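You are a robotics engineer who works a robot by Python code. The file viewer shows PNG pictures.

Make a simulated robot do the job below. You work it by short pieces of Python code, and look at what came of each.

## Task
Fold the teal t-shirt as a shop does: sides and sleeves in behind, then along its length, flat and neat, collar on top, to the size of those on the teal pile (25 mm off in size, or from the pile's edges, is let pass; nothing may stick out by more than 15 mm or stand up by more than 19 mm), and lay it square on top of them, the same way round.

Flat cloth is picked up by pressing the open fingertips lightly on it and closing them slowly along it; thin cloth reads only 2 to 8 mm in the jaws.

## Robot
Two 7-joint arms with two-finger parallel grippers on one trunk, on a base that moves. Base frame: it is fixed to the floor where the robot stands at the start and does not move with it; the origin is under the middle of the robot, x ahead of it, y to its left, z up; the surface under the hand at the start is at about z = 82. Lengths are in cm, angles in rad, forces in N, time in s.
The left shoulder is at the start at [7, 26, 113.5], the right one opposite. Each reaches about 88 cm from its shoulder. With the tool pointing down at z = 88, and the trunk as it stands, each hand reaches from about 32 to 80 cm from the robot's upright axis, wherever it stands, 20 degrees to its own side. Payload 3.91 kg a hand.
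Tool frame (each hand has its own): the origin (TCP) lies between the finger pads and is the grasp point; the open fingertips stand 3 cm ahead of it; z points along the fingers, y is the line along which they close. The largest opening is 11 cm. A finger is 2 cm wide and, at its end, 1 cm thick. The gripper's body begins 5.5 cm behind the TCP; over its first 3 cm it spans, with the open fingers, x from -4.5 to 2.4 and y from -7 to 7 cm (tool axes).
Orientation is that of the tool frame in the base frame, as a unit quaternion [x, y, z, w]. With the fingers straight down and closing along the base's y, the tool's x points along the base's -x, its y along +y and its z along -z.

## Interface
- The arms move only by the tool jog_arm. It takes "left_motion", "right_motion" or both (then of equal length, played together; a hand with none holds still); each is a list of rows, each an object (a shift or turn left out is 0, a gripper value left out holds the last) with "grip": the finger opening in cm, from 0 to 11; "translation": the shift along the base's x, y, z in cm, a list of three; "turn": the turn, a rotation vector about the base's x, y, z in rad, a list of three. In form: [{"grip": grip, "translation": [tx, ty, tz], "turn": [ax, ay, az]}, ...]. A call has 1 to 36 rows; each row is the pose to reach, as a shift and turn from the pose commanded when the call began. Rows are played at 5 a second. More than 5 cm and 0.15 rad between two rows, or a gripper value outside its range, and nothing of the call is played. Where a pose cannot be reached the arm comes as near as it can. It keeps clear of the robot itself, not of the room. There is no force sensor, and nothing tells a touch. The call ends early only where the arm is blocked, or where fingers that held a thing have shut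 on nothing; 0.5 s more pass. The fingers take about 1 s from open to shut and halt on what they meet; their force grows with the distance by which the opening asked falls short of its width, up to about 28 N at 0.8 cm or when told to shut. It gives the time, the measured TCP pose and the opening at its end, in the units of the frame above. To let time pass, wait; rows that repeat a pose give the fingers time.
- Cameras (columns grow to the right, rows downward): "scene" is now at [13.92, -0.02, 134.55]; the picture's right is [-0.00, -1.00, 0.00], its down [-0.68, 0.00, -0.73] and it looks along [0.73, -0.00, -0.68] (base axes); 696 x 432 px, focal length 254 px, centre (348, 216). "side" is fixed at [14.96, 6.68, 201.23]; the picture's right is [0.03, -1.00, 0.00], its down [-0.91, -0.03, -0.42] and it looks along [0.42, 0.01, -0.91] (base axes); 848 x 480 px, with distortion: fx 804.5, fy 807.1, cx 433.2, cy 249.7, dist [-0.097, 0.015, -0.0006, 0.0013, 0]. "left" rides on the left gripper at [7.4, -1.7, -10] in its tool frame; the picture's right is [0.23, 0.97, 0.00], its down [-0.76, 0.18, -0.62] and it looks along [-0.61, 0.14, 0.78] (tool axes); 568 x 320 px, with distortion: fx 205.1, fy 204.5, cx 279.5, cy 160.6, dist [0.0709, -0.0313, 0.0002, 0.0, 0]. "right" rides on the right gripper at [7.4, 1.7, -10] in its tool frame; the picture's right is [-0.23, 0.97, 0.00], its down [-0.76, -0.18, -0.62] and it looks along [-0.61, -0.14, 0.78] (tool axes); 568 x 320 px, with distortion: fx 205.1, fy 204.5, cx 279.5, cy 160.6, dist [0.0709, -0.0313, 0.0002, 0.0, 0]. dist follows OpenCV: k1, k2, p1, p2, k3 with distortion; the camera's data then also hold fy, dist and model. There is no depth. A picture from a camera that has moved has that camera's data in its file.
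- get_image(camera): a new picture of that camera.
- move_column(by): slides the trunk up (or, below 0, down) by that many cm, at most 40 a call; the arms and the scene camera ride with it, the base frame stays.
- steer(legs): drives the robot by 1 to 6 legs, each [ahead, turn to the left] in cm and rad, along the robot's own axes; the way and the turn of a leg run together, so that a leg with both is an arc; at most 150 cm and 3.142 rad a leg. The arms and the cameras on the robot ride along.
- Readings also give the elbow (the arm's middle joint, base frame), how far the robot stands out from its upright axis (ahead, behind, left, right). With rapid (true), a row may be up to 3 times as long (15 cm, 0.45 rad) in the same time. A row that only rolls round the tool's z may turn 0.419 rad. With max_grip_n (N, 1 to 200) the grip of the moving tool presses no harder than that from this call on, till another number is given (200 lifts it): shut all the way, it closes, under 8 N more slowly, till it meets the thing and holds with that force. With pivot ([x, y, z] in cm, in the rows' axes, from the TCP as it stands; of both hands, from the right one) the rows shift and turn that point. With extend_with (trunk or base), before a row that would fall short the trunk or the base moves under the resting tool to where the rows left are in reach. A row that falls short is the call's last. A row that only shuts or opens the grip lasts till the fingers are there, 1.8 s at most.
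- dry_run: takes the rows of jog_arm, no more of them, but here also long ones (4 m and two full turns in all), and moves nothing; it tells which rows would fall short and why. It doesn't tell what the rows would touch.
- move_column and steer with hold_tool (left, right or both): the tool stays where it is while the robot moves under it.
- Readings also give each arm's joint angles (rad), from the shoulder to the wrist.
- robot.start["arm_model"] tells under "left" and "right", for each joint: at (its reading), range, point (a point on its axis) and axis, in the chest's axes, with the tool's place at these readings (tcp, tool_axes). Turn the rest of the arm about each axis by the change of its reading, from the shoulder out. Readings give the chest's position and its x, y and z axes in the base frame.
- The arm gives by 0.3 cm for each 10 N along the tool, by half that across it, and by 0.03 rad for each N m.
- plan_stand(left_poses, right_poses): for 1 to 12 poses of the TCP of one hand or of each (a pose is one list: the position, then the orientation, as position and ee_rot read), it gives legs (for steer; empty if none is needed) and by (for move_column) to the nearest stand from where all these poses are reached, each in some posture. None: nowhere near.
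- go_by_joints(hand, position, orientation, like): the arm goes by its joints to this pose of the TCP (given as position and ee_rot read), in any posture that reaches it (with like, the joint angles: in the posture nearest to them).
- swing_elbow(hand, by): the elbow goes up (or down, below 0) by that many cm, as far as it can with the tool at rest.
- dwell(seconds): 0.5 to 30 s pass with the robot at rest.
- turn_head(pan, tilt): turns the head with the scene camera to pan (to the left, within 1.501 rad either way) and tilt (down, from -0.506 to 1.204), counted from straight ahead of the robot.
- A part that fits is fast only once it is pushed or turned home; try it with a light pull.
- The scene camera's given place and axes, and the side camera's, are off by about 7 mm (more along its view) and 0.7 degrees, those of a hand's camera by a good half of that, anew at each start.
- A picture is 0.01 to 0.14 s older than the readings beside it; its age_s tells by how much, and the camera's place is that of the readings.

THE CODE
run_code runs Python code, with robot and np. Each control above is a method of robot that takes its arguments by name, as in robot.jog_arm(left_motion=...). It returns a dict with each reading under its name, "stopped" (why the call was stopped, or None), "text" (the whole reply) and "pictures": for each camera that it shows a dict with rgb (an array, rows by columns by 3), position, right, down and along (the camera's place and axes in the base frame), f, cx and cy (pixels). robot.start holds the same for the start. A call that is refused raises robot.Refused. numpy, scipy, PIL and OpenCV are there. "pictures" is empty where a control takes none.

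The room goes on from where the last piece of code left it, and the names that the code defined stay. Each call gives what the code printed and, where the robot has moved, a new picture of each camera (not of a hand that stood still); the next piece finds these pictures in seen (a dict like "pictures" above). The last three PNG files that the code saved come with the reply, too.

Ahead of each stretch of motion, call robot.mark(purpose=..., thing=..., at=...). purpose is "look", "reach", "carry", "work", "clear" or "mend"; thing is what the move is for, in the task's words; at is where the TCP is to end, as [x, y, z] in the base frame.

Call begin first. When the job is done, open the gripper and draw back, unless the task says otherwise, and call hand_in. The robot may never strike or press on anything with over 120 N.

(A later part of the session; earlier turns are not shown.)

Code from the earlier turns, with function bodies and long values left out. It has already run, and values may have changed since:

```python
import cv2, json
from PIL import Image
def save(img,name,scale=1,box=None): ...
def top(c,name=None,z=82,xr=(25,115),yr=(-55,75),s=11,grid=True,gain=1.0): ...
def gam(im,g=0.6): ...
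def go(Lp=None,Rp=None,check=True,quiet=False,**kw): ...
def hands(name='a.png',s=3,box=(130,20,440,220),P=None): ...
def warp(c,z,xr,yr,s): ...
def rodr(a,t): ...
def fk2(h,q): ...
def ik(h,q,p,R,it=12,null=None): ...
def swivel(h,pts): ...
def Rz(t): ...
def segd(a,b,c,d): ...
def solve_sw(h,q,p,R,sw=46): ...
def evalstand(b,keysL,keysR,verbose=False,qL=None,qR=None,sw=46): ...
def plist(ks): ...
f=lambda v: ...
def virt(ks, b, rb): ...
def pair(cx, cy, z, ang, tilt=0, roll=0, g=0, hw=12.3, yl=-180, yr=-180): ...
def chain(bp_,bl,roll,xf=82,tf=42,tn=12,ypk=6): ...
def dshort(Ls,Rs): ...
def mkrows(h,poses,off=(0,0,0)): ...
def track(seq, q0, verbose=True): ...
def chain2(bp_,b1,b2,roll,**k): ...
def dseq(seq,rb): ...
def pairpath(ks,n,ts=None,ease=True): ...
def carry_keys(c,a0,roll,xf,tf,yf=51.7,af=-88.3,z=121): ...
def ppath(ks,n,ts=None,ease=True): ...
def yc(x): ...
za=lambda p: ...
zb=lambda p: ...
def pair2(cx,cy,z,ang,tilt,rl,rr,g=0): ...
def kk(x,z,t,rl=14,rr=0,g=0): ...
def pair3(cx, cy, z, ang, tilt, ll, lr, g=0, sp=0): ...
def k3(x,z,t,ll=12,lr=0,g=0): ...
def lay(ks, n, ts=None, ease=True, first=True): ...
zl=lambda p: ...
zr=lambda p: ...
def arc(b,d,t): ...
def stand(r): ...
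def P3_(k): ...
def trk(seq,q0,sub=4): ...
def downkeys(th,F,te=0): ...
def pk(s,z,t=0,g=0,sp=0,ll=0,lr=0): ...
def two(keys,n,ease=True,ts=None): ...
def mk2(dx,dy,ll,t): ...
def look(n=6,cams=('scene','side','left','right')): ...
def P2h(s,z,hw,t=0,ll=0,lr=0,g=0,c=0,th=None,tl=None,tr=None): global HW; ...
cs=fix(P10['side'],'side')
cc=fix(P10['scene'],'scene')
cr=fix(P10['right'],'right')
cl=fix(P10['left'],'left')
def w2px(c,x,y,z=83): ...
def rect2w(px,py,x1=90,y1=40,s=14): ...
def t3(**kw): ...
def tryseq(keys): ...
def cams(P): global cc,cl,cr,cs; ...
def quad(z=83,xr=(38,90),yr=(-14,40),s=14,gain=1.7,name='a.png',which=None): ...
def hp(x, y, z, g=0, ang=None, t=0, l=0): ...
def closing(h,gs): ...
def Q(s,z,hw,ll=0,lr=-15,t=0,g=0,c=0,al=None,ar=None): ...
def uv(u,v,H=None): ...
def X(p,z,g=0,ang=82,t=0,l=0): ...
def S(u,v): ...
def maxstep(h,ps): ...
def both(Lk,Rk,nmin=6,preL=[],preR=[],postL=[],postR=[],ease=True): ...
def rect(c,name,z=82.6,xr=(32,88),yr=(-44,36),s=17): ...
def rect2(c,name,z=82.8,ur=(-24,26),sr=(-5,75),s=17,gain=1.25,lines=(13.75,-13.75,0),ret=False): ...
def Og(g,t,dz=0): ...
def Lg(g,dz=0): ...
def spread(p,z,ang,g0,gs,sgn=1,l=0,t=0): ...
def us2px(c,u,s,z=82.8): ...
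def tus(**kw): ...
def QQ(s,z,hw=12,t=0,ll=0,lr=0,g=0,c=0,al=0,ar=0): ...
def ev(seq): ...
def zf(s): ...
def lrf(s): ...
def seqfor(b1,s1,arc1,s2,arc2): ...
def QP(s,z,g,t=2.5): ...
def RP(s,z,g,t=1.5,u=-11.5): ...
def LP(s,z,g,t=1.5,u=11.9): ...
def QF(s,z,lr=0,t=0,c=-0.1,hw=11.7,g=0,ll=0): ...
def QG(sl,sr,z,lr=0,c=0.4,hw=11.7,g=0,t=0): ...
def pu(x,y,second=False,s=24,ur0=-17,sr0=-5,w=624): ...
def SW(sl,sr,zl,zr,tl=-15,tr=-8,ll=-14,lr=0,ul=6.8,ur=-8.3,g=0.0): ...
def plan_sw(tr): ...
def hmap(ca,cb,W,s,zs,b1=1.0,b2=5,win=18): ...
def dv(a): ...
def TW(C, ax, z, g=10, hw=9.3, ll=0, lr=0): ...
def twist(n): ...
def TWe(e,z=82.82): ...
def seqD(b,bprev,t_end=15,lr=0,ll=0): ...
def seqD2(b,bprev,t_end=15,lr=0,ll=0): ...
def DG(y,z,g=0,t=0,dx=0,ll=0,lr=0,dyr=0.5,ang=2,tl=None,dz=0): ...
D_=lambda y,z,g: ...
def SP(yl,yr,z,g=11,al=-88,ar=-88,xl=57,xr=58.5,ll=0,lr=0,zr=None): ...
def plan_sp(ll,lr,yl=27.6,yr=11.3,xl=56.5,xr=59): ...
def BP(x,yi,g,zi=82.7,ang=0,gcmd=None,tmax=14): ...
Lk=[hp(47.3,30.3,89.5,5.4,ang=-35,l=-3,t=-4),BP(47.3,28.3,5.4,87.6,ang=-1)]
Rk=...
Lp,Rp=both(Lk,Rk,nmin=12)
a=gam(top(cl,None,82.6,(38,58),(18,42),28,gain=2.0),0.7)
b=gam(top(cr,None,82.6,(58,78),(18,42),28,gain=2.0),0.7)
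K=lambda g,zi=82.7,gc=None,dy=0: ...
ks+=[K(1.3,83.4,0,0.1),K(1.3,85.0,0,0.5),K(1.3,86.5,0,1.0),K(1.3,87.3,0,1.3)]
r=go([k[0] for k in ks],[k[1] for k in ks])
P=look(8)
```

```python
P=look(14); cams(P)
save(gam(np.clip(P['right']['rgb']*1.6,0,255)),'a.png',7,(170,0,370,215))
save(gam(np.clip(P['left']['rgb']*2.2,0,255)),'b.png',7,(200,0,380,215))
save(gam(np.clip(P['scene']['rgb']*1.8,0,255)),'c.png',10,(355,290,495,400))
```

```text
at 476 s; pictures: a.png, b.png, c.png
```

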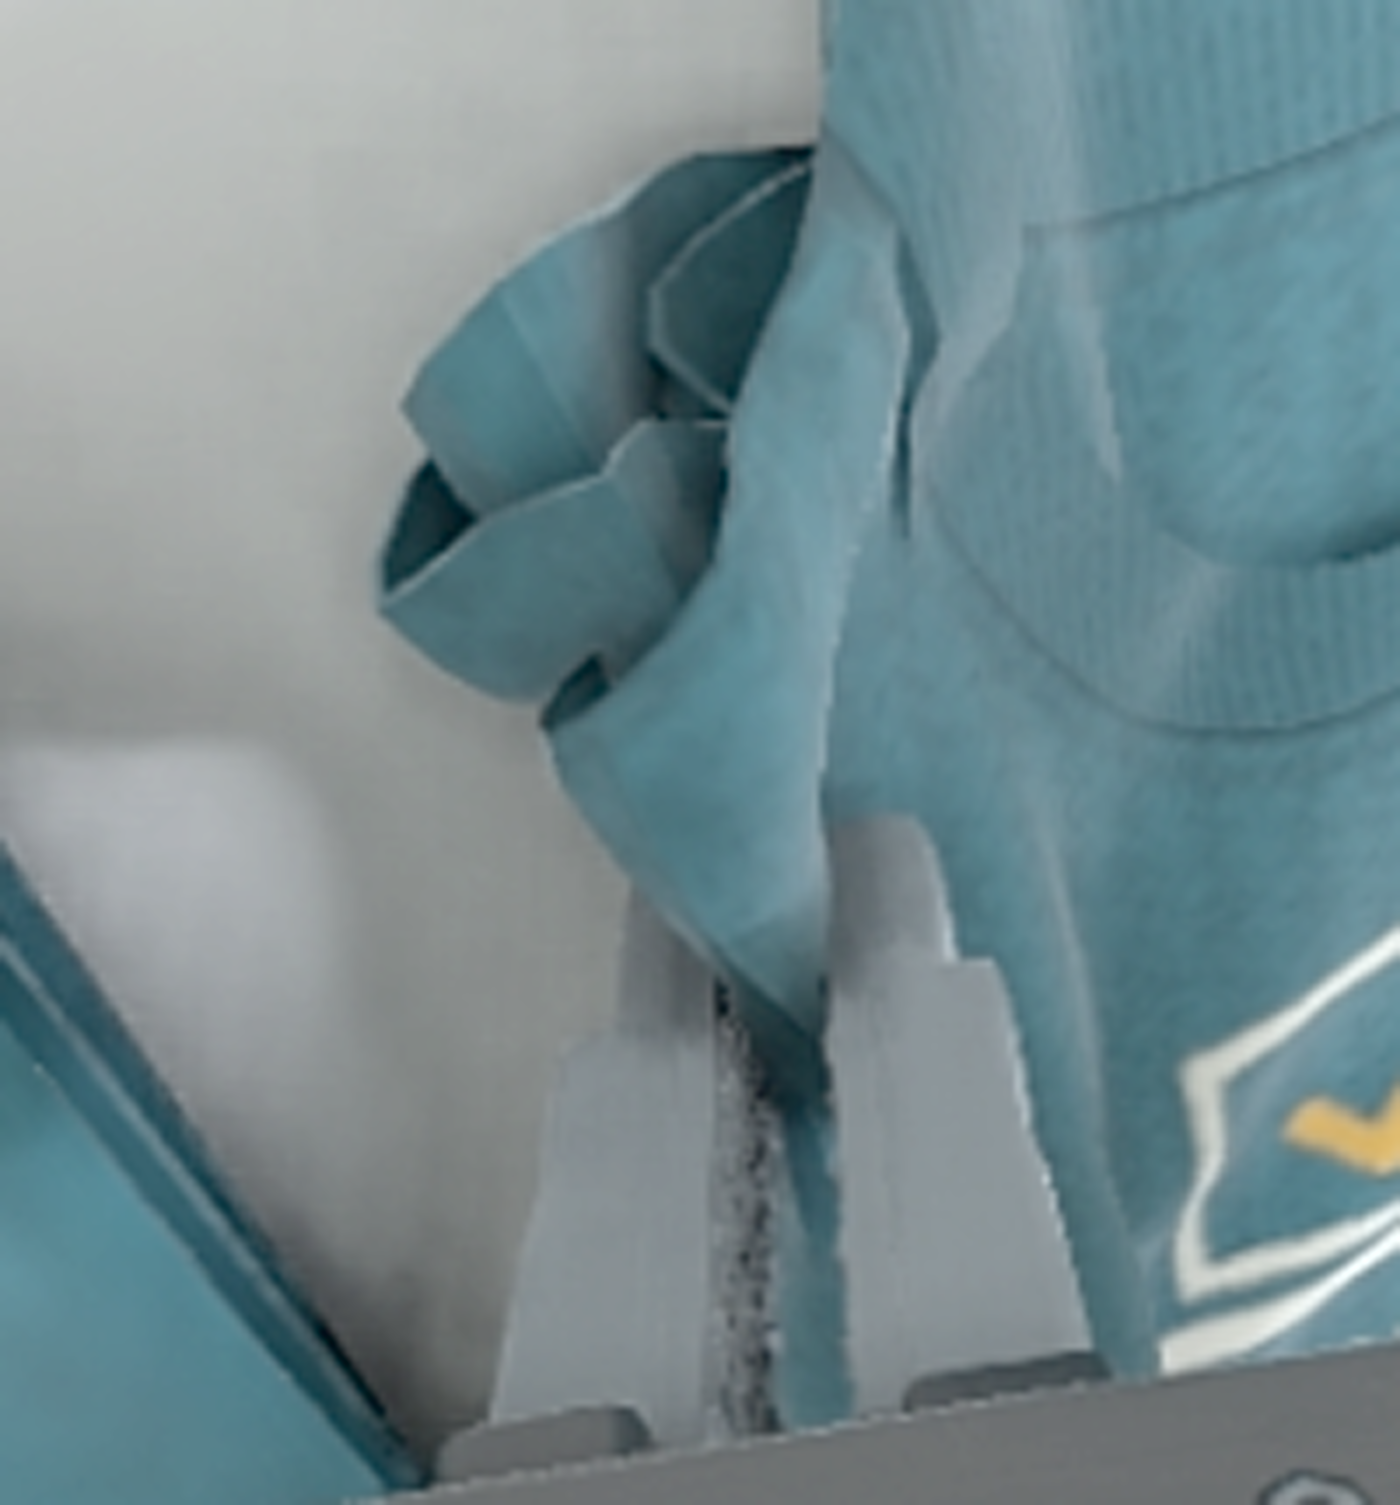

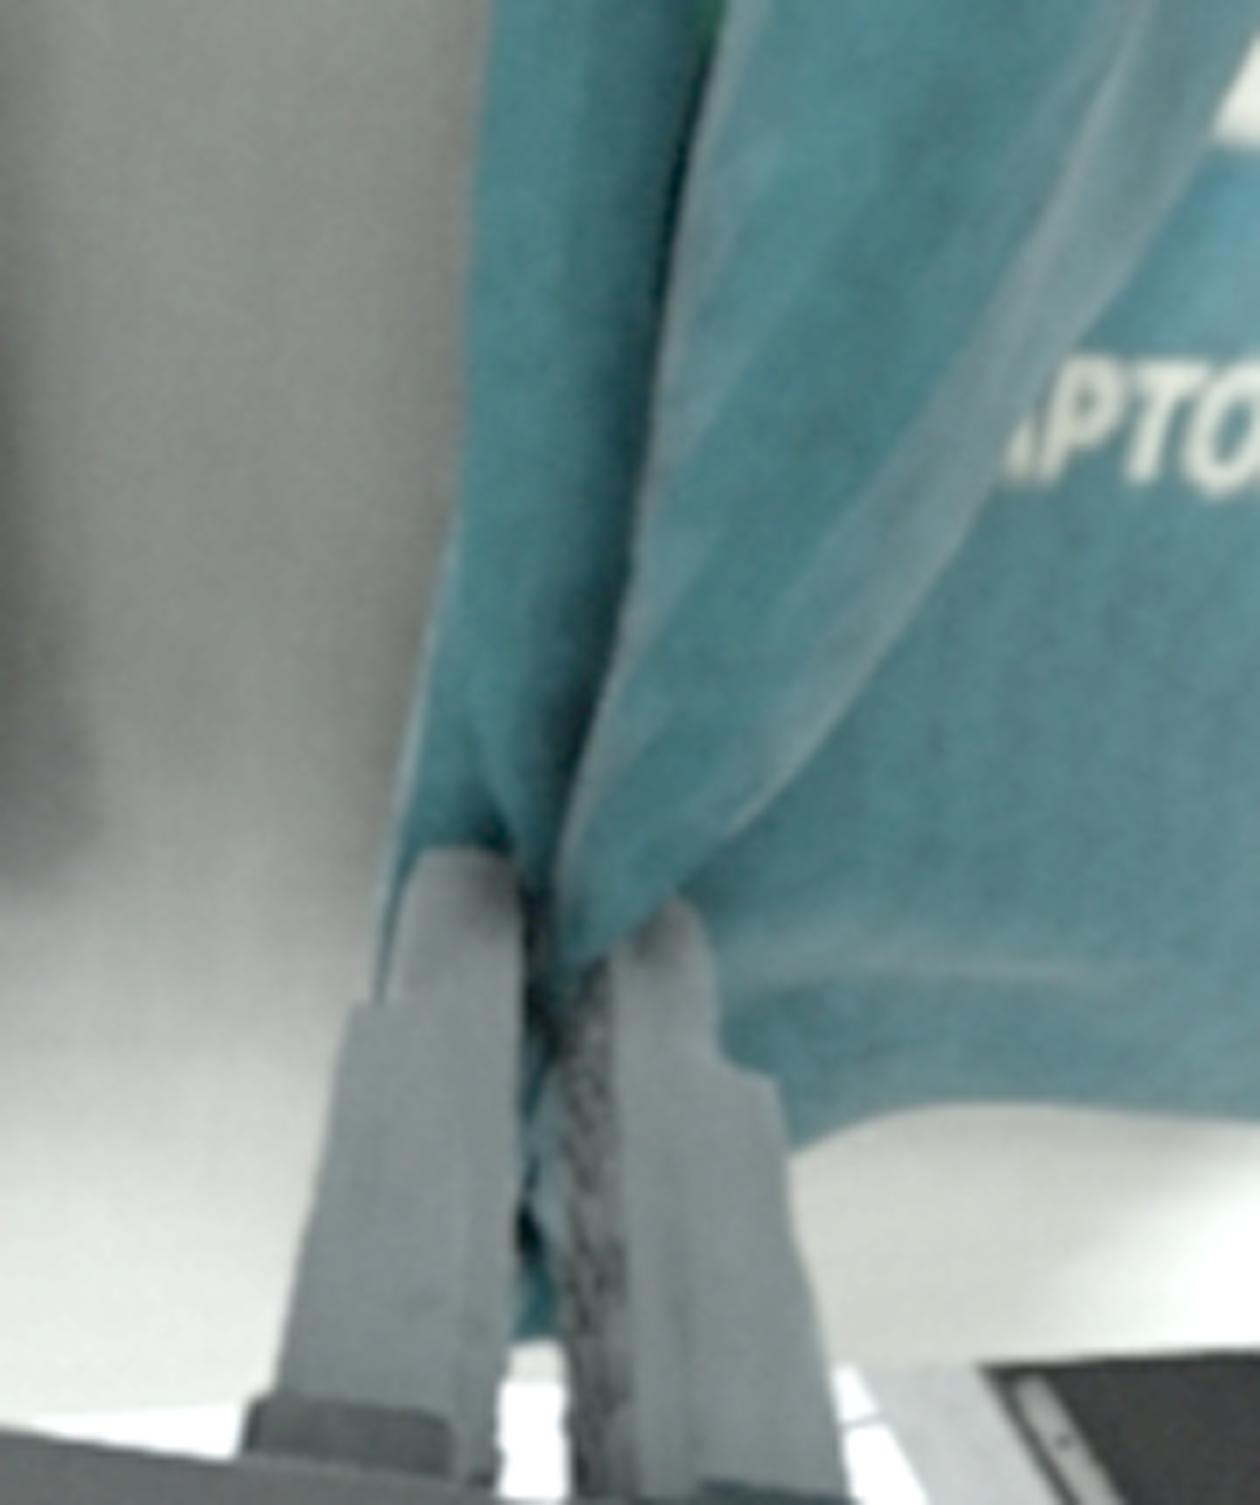

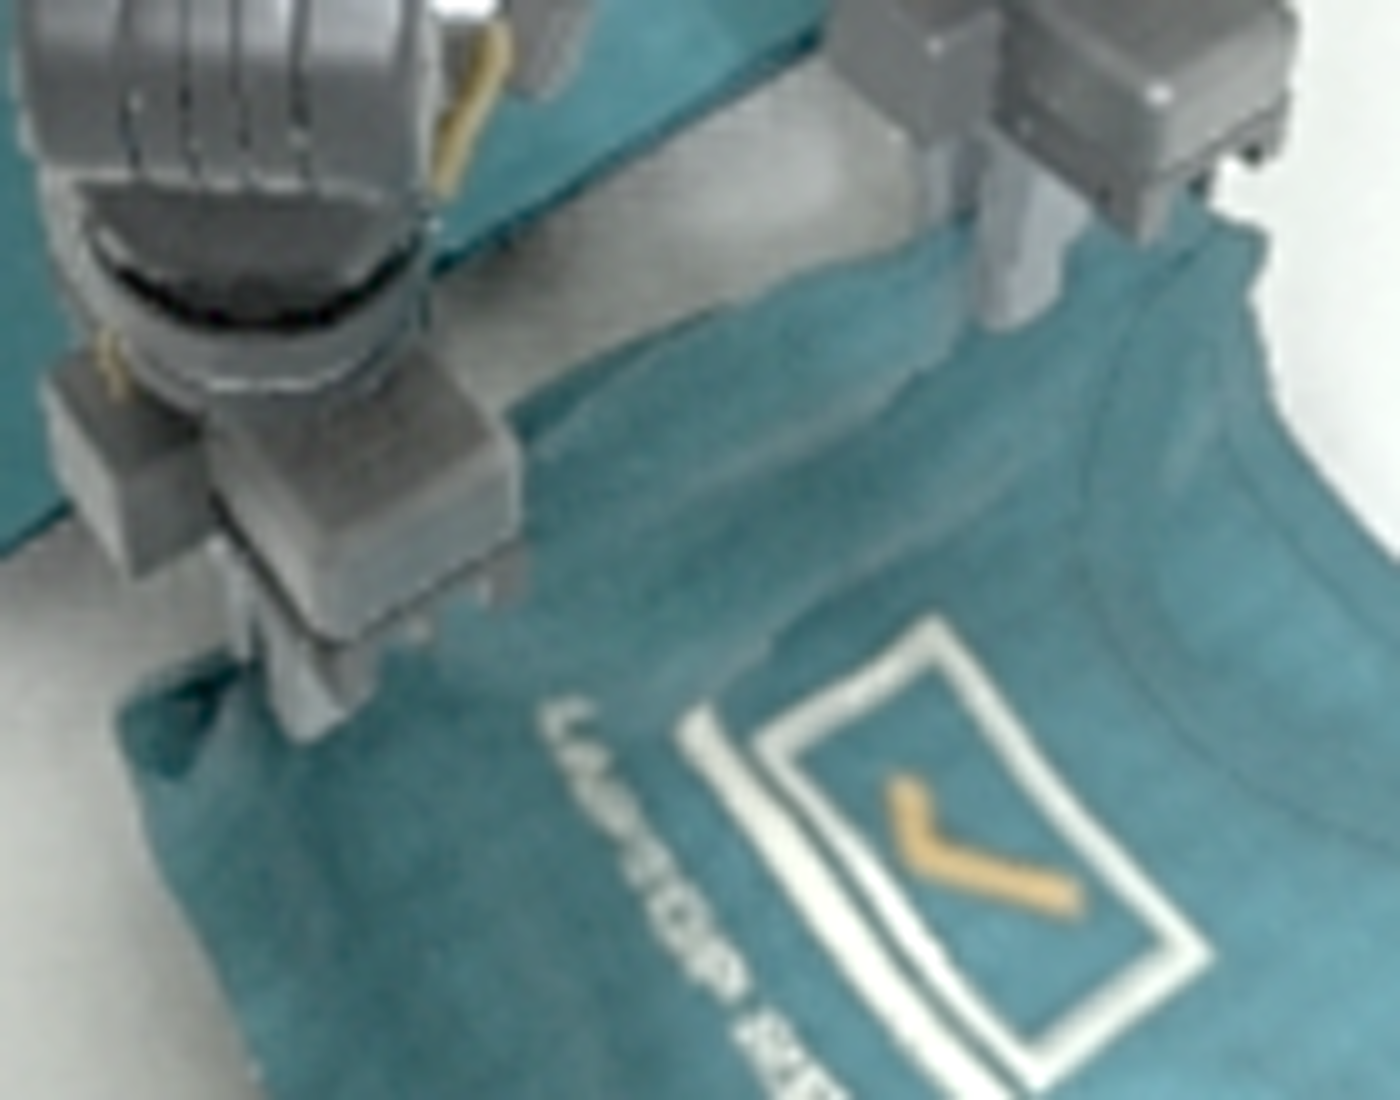

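```python
def CP(f,z,t,dzr=0,dyl=0,dyr=0,dx=0,g=0):
    # f: 0 at the pinch, 1 at the place on the pile
    return [hp(47.3-0.7*f+dx,28.7+31.65*f+dyl,z,g,ang=-1+3.5*f,t=t),hp(67.8-0.7*f+dx,27.85+33.15*f+dyr,z+dzr,g,ang=-1+3.5*f,t=t)]
robot.mark(purpose="carry",thing="teal t-shirt: onto the teal pile",at=CP(1,87.2,10)[0][0].round(1).tolist())
keys=[CP(0.11,90.3,-13),CP(0.22,91.6,-10),CP(0.42,91.6,-5)]
Lp,Rp=two(keys,9)
allL=Lp+[CP(f,89,t)[0] for f,t in ((0.7,3),(1,10),(1.05,10))]; allR=Rp+[CP(f,89,t)[1] for f,t in ((0.7,3),(1,10),(1.05,10))]
print(dshort(allL,allR))
E,w,out=trk([(l,r_,(*stand(r)[:3],16)) for l,r_ in zip(allL,allR)],r,2); print(E.round(1),w)
r=go(Lp,Rp)
P=look(8); cams(P)
hands('c.png',P=P,s=1.6,box=(0,0,568,300))
save(gam(np.clip(P['scene']['rgb']*1.5,0,255)),'a.png',4,(290,215,590,432))
```

```text
every row is in reach
[0. 0. 0. 0. 0. 0. 0. 0. 0. 0. 0. 0.] 64.61695141330699
t 478.1 stopped None
left tcp [47.03 42.37 94.52] tip [47.03 42.11 91.53] err [ 0.03  0.12 -0.07] rot [-0.04  0.13 -0.02] g 0.68 q [1.58, -0.03, -1.894, 1.602, -1.201, 0.072, -0.995] elbow [26.5, 53.4, 128.6]
right tcp [67.53 42.05 94.54] tip [67.53 41.79 91.55] err [ 0.03  0.02 -0.05] rot [0.07 0.15 0.33] g 0.78 q [1.658, 0.323, -2.065, 1.501, -1.18, 0.169, 0.653] elbow [76.2, 24.6, 131.0]
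base [24.14, 3.66, 1.068] chest [24.02, 3.63, 129.27] out [62.0, 28.0, 32.0, 44.0]
at 478 s; pictures: scene, right, left, side, c.png, a.png
```

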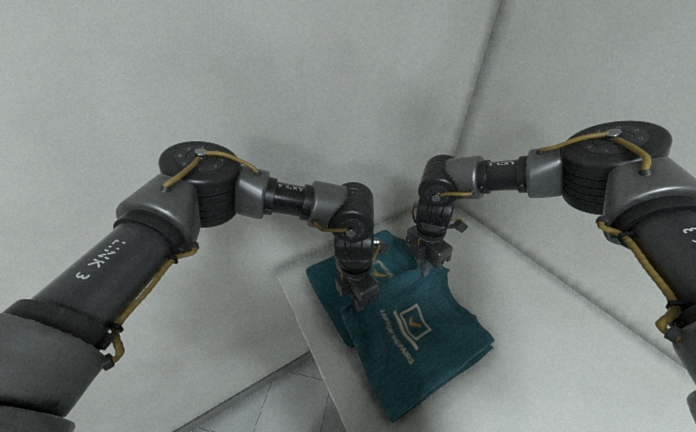

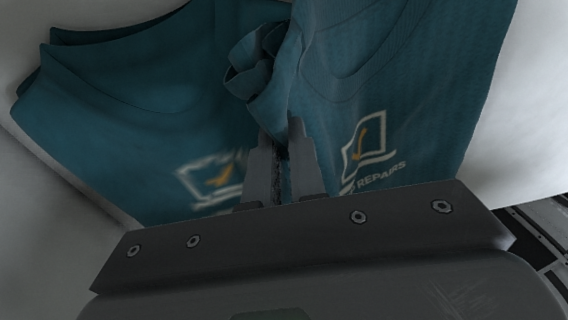

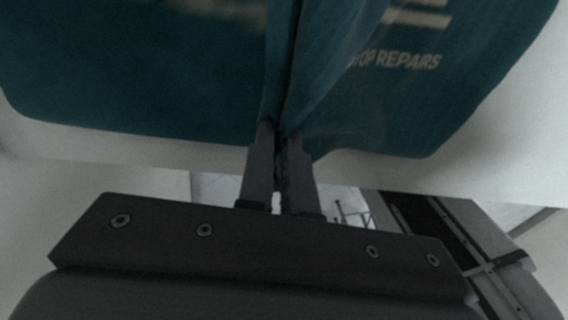

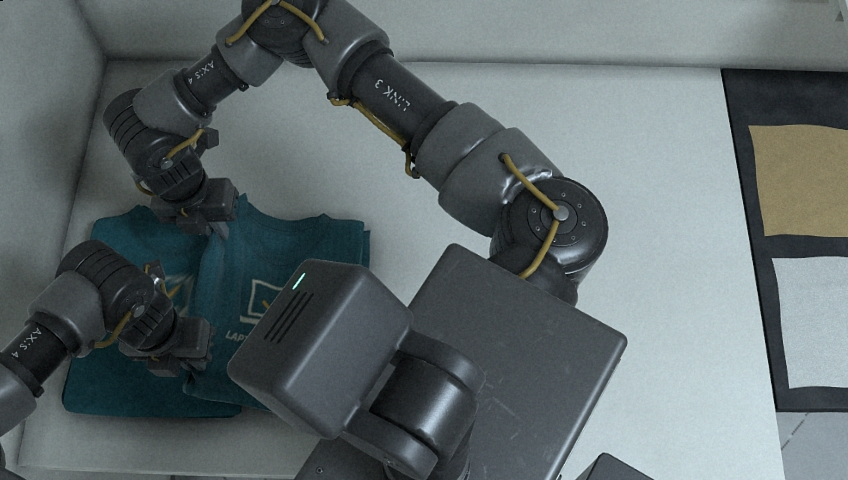

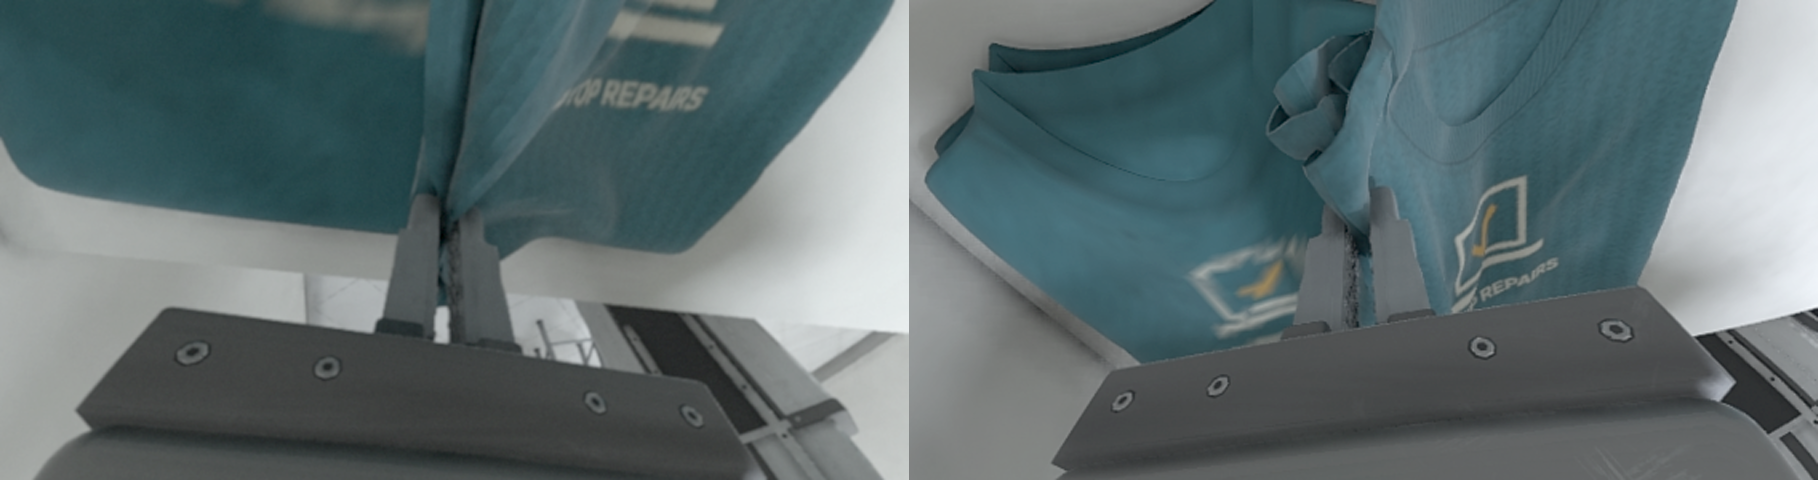

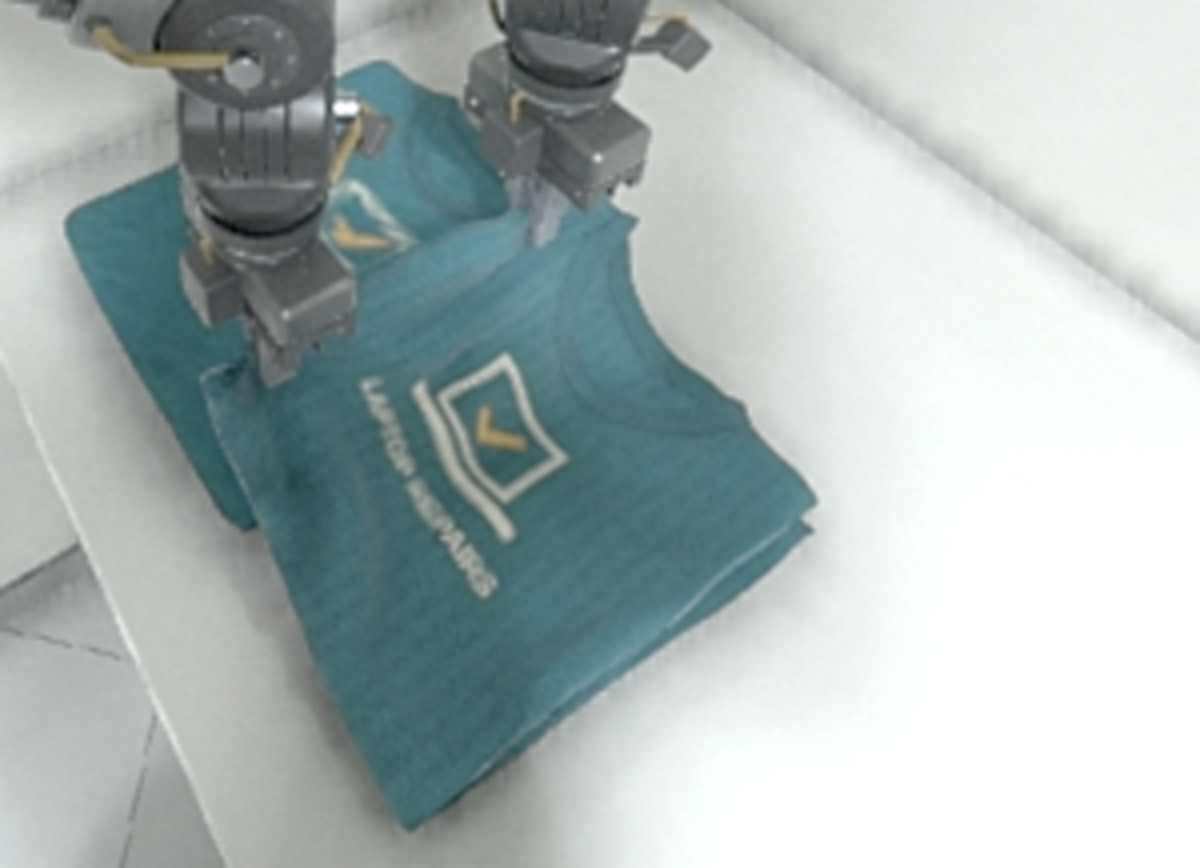

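```python
keys=[CP(0.65,91.0,1,dzr=-0.3),CP(0.89,89.3,7,dzr=-0.6)]
Lp,Rp=two(keys,10)
r=go(Lp,Rp)
P=look(10); cams(P)
hands('c.png',P=P,s=1.6,box=(0,0,568,300))
def ptop(c,z,gain=1.5,xr=(36,82),yr=(28,70),s=20,outline=True):
    im=gam(top(c,None,z,xr,yr,s,gain=gain),0.7)
    if outline:
        pts=np.array([[41.6,36.6],[40.6,63.9],[72.6,65.2],[76.5,58.5],[76.9,43.8],[74.3,37.5]])
        px=np.c_[(yr[1]-pts[:,1])*s,(xr[1]-pts[:,0])*s].astype(np.int32)
        cv2.polylines(im,[px],True,(255,0,0),1)
    return im
Image.fromarray(np.hstack([ptop(cs,86.5),ptop(cc,86.5)])).save('a.png')
```

```text
t 480.8 stopped None
left tcp [46.64 56.63 92.25] tip [46.63 57.   89.27] err [-0.05  0.13 -0.03] rot [ 0.11 -0.02  0.18] g 0.68 q [1.59, 0.0, -2.046, 1.295, -1.152, 0.024, -1.274] elbow [25.4, 54.1, 128.4]
right tcp [67.2  57.   91.72] tip [67.19 57.36 88.74] err [0.01 0.01 0.04] rot [-0.12 -0.15  0.29] g 0.78 q [1.546, 0.016, -2.166, 0.82, -0.977, 0.328, 0.396] elbow [66.8, 31.1, 126.5]
base [24.14, 3.66, 1.068] chest [24.0, 3.62, 129.14] out [73.0, 28.0, 33.0, 33.0]
at 481 s; pictures: scene, right, left, side, c.png, a.png
```

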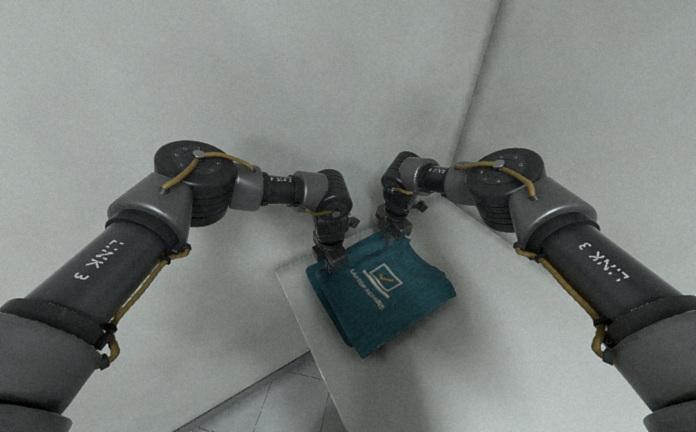

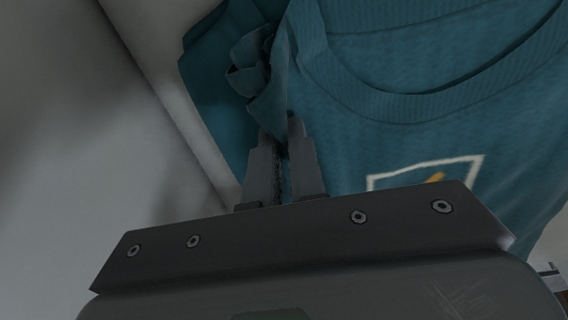

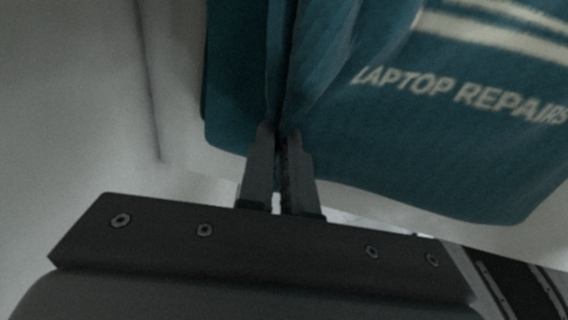

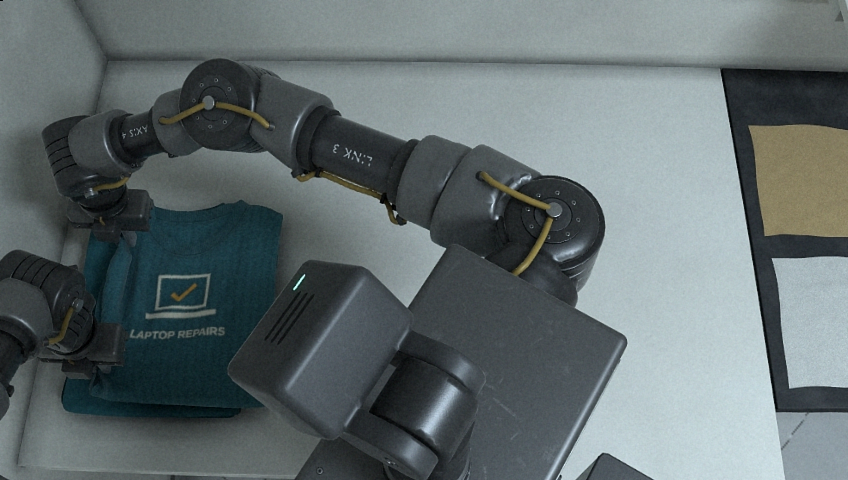

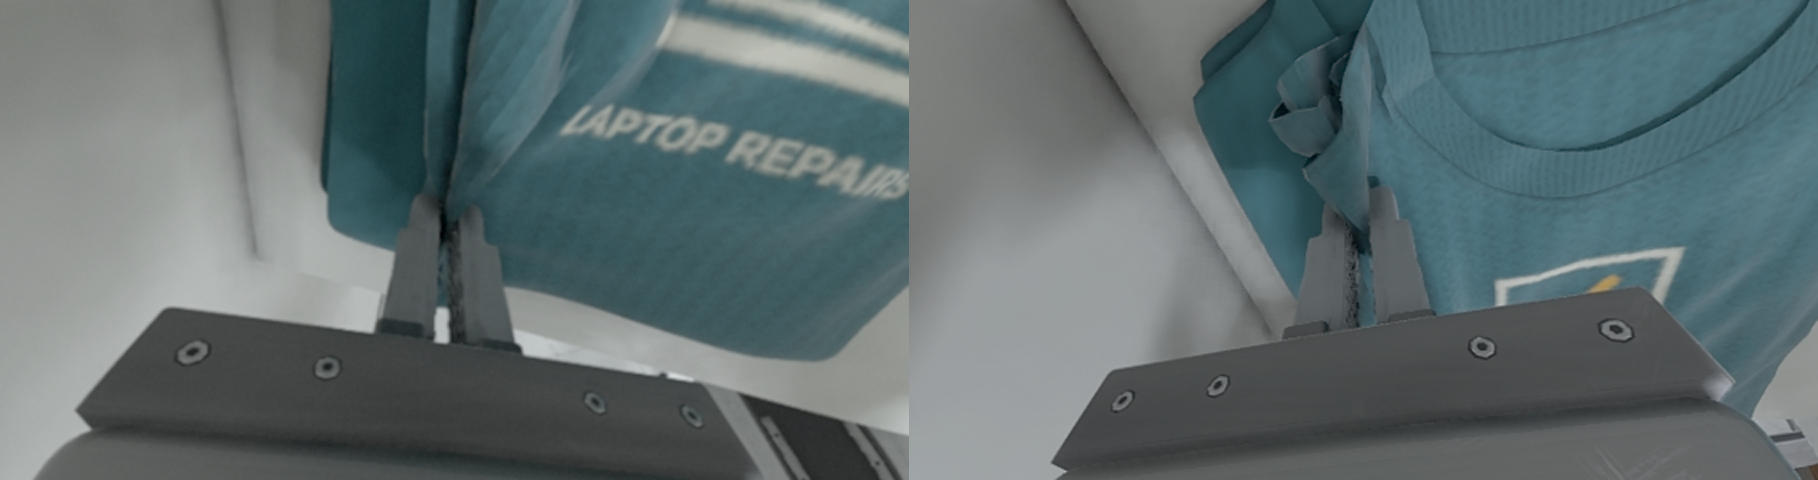

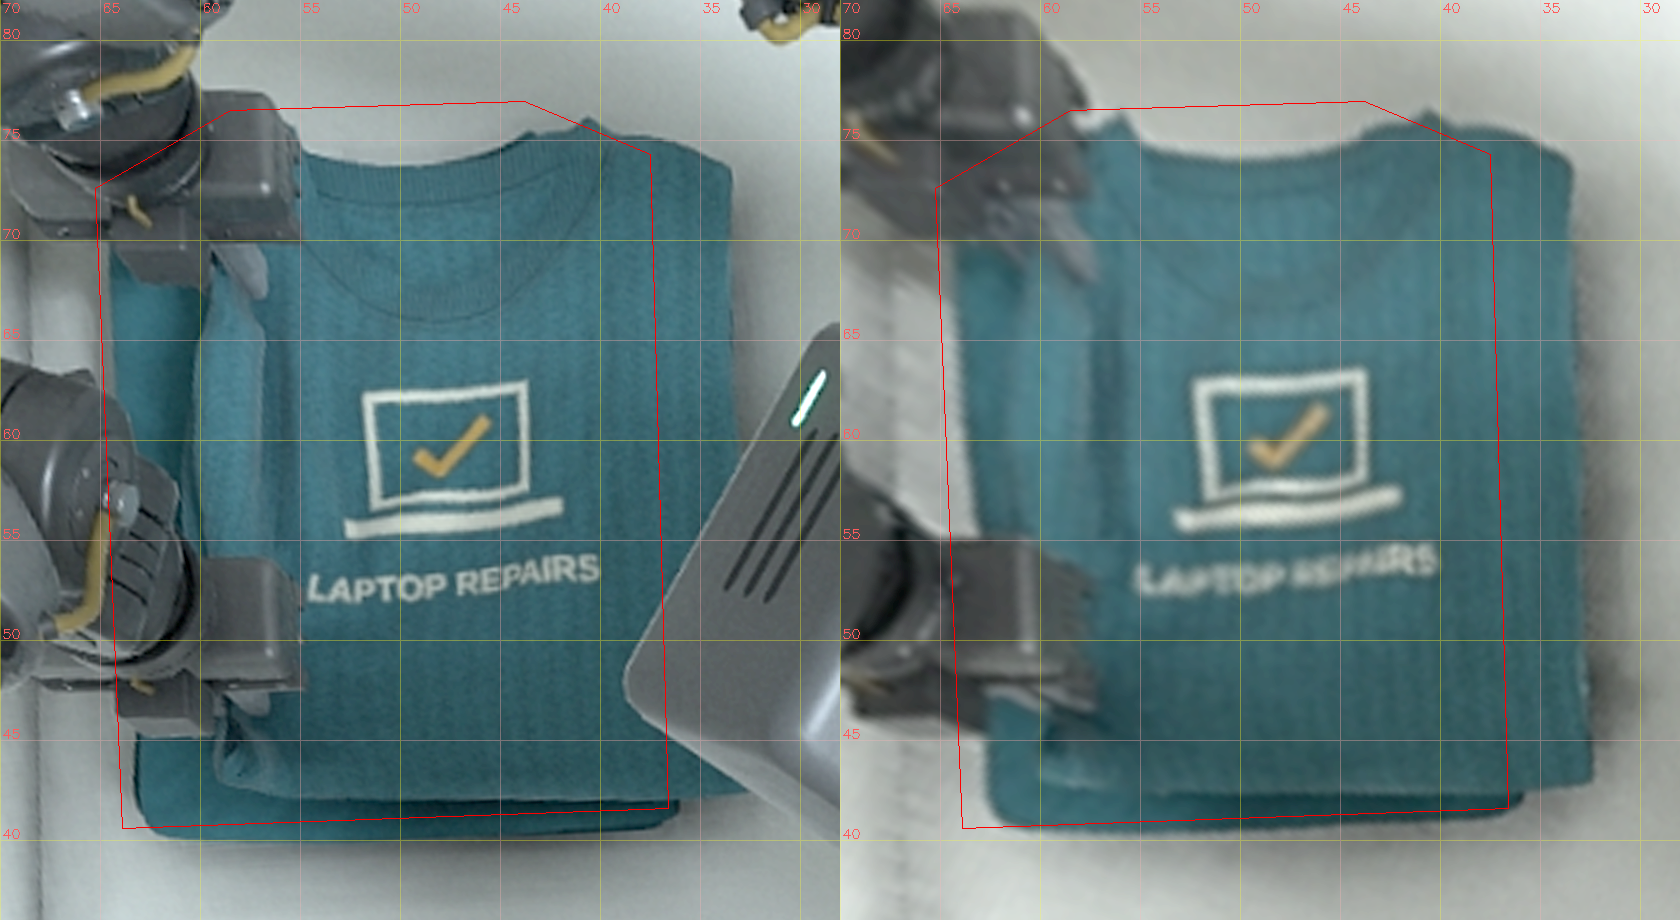

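```python
keys=[CP(0.96,88.7,9,dzr=-0.7,dx=-0.1),CP(1.01,87.9,10,dzr=-0.9,dx=-0.15,dyl=0.1)]
Lp,Rp=two(keys,5)
r=go(Lp,Rp)
P=look(10); cams(P)
hands('c.png',P=P,s=1.6,box=(0,0,568,300))
Image.fromarray(np.hstack([ptop(cs,86.5),ptop(cc,86.5)])).save('a.png')
```

```text
t 482.6 stopped None
left tcp [46.43 60.22 90.94] tip [46.4  60.73 87.98] err [-0.04 -0.03  0.09] rot [-0.13  0.11  0.12] g 0.68 q [1.566, -0.01, -2.098, 1.173, -1.115, 0.023, -1.36] elbow [25.7, 53.9, 127.4]
right tcp [66.97 60.7  90.2 ] tip [66.95 61.23 87.25] err [ 0.   -0.11  0.25] rot [ 0.1  -0.12  0.21] g 0.78 q [1.454, -0.141, -2.306, 0.459, -0.89, 0.513, 0.335] elbow [61.3, 32.8, 122.7]
base [24.14, 3.66, 1.068] chest [23.94, 3.49, 129.15] out [76.0, 28.0, 33.0, 32.0]
at 483 s; pictures: scene, right, left, side, c.png, a.png
```

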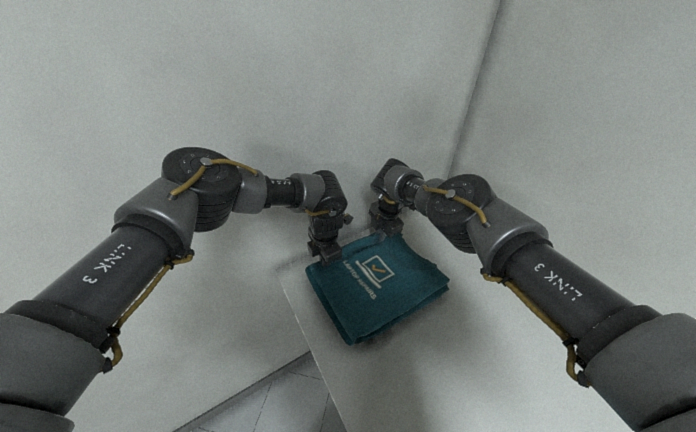

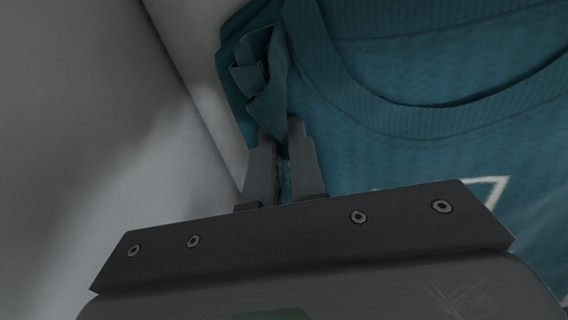

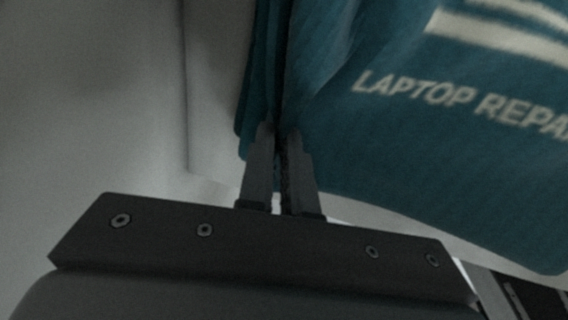

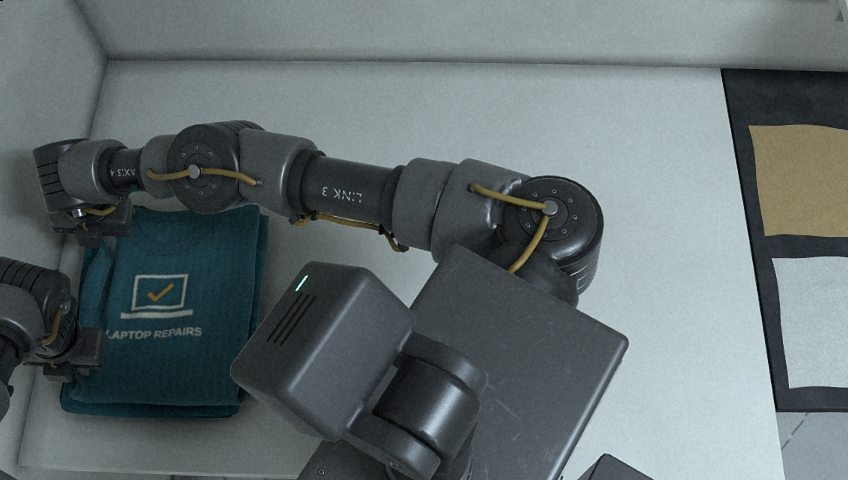

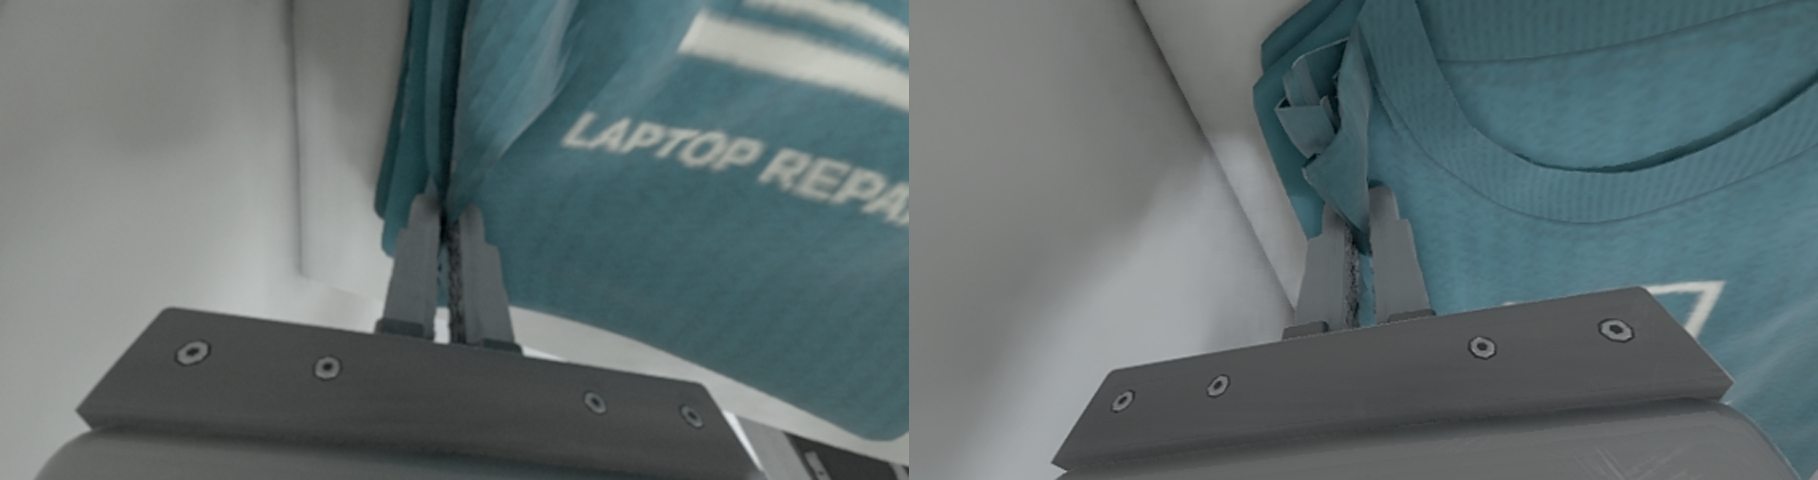

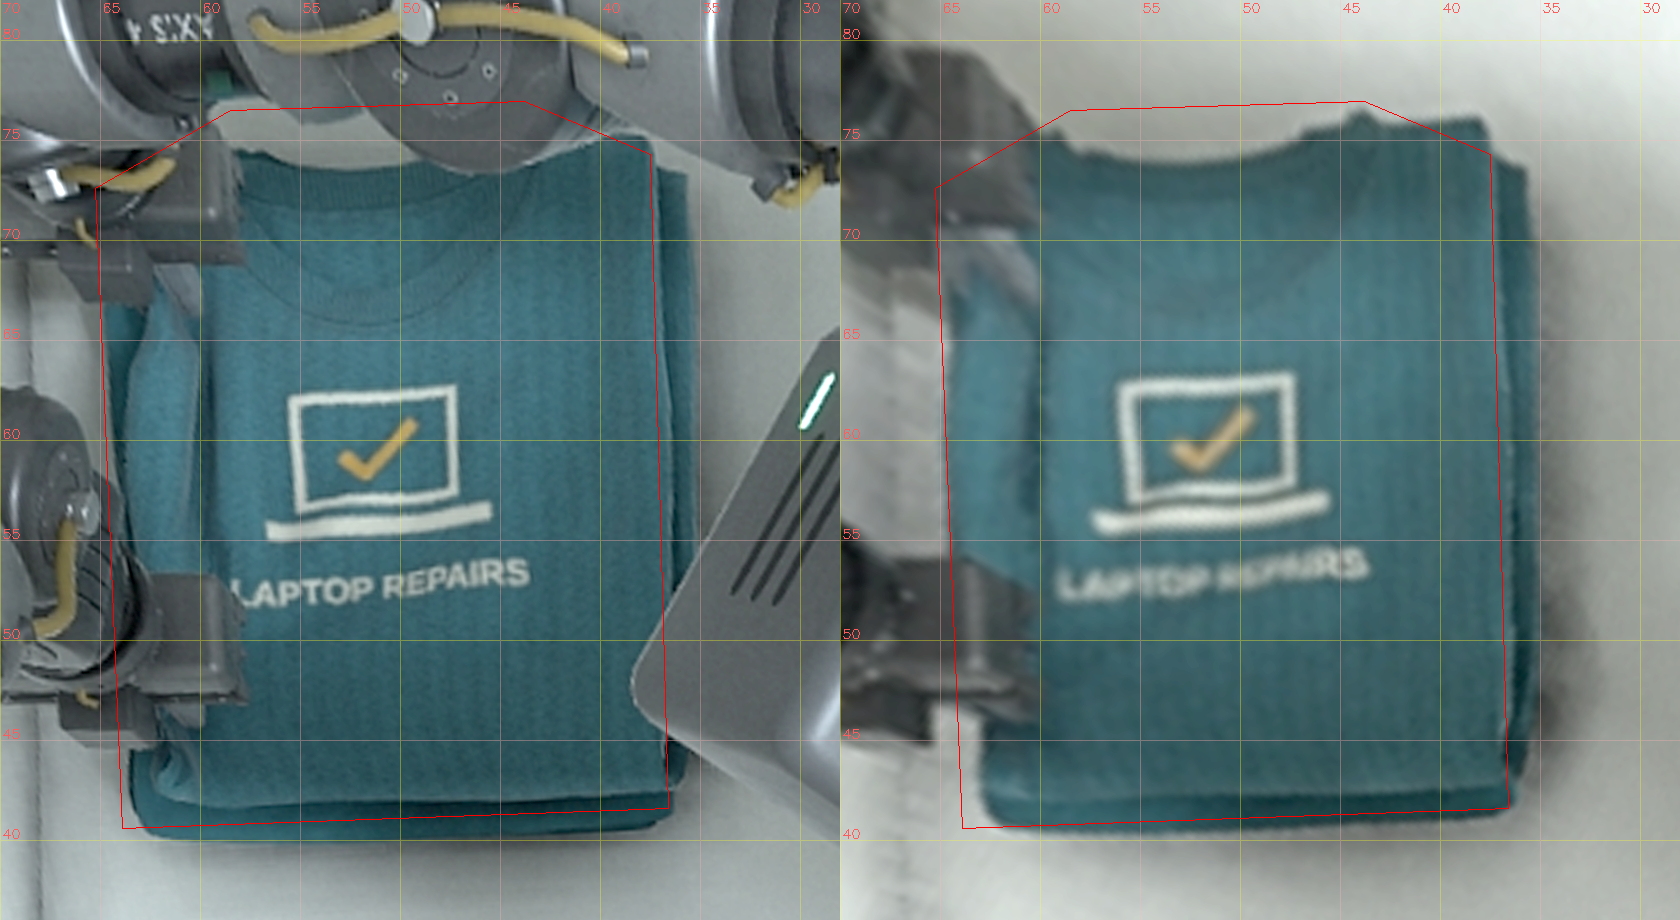

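```python
def RL(x,yi,zi,g,t,ang=2.5,l=0):
    tr=np.radians(t); p=np.array([x,yi])+dv(ang+90)*(g/2)*np.cos(tr)
    return hp(p[0],p[1],zi+(g/2)*np.sin(tr),g,ang=ang,t=t,l=l)
robot.mark(purpose="clear",thing="teal t-shirt: let the edge fall flat on the pile",at=[46.4,62.0,93.0])
yl,yr=60.45,61.35
seqs=[(0,0,0.7,11,0),(0,0.05,1.6,12,1),(0,0.1,2.4,13,1),(0,0.1,3.0,14,1),(0.4,0.1,3.0,16,1),(1.0,0.1,2.8,18,1),(1.5,0.4,2.6,19,1),(1.4,2.2,2.6,19,1),(0,4.3,2.6,17,1),(-2.5,5.5,2.6,13,1)]
Lp=[];Rp=[]
for dy,dz,g,t,op in seqs:
    a=RL(46.45,yl+dy,87.95+dz,g,t); b=RL(66.95,yr+dy,87.2+dz,g,t+1)
    Lp.append((a[0],a[1],g if op else 0)); Rp.append((b[0],b[1],g if op else 0))
print(dshort(Lp,Rp),maxstep('left',Lp))
def bodymaxy(k):
    p,R,g=k; c=np.array([[x,y,z] for x in (-4.5,2.4) for y in (-7,7) for z in (-5.5,-8.5,-13)]); return (p+R.apply(c))[:,1].max()
print([round(bodymaxy(k),1) for k in Lp],[round(bodymaxy(k),1) for k in Rp])
```

```text
every row is in reach (np.float64(2.556196088266055), 0.0698131700797732)
[np.float64(66.1), np.float64(66.4), np.float64(66.6), np.float64(66.7), np.float64(66.8), np.float64(66.9), np.float64(67.1), np.float64(67.0), np.float64(66.0), np.float64(64.2)] [np.float64(66.9), np.float64(67.1), np.float64(67.3), np.float64(67.5), np.float64(67.5), np.float64(67.6), np.float64(67.8), np.float64(67.7), np.float64(66.7), np.float64(64.9)]
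at 483 s; pictures: scene, side
```

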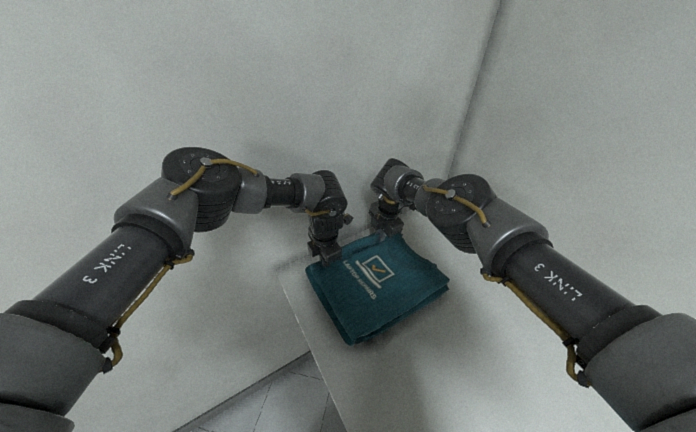

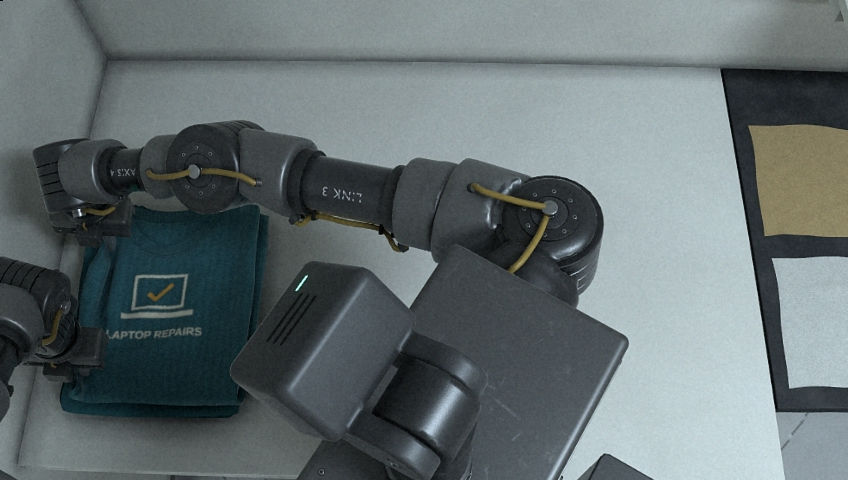

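```python
seqs=[(0,0,0.7,11,0),(0,0.05,1.6,12,1),(0,0.15,2.4,13,1),(0,0.35,3.0,14,1),(0.3,0.6,3.0,16,1),(1.0,0.6,2.8,18,1),(1.7,0.7,2.6,19,1),(1.6,2.4,2.6,19,1),(0,4.5,2.6,17,1),(-2.5,5.8,2.6,13,1)]
Lp=[];Rp=[]
for dy,dz,g,t,op in seqs:
    a=RL(46.45,yl+dy,87.95+dz,g,t); b=RL(66.95,yr+dy,87.2+dz,g,t+1)
    Lp.append((a[0],a[1],g if op else 0)); Rp.append((b[0],b[1],g if op else 0))
r=go(Lp,Rp)
P=look(10); cams(P)
hands('c.png',P=P,s=1.6,box=(0,0,568,300))
Image.fromarray(np.hstack([ptop(cs,86.5),ptop(cc,86.5)])).save('a.png')
Image.fromarray(np.hstack([ptop(cl,86.5,2.2),ptop(cr,86.5,2.0)])).save('b.png')
```

```text
t 485.3 stopped None
left tcp [46.36 58.72 96.91] tip [46.33 59.41 93.99] err [-0.06  0.18 -0.06] rot [ 0.21 -0.07  0.15] g 2.58 q [1.679, 0.012, -2.03, 1.361, -1.22, -0.019, -1.229] elbow [25.0, 54.3, 131.9]
right tcp [67.02 59.48 96.27] tip [66.97 60.21 93.36] err [0.09 0.09 0.04] rot [0.02 0.26 0.07] g 2.55 q [1.604, 0.08, -2.053, 0.92, -0.96, 0.227, 0.401] elbow [68.8, 30.2, 129.0]
base [24.14, 3.66, 1.068] chest [24.0, 3.68, 129.14] out [74.0, 28.0, 33.0, 35.0]
at 485 s; pictures: scene, right, left, side, c.png, a.png, b.png
```

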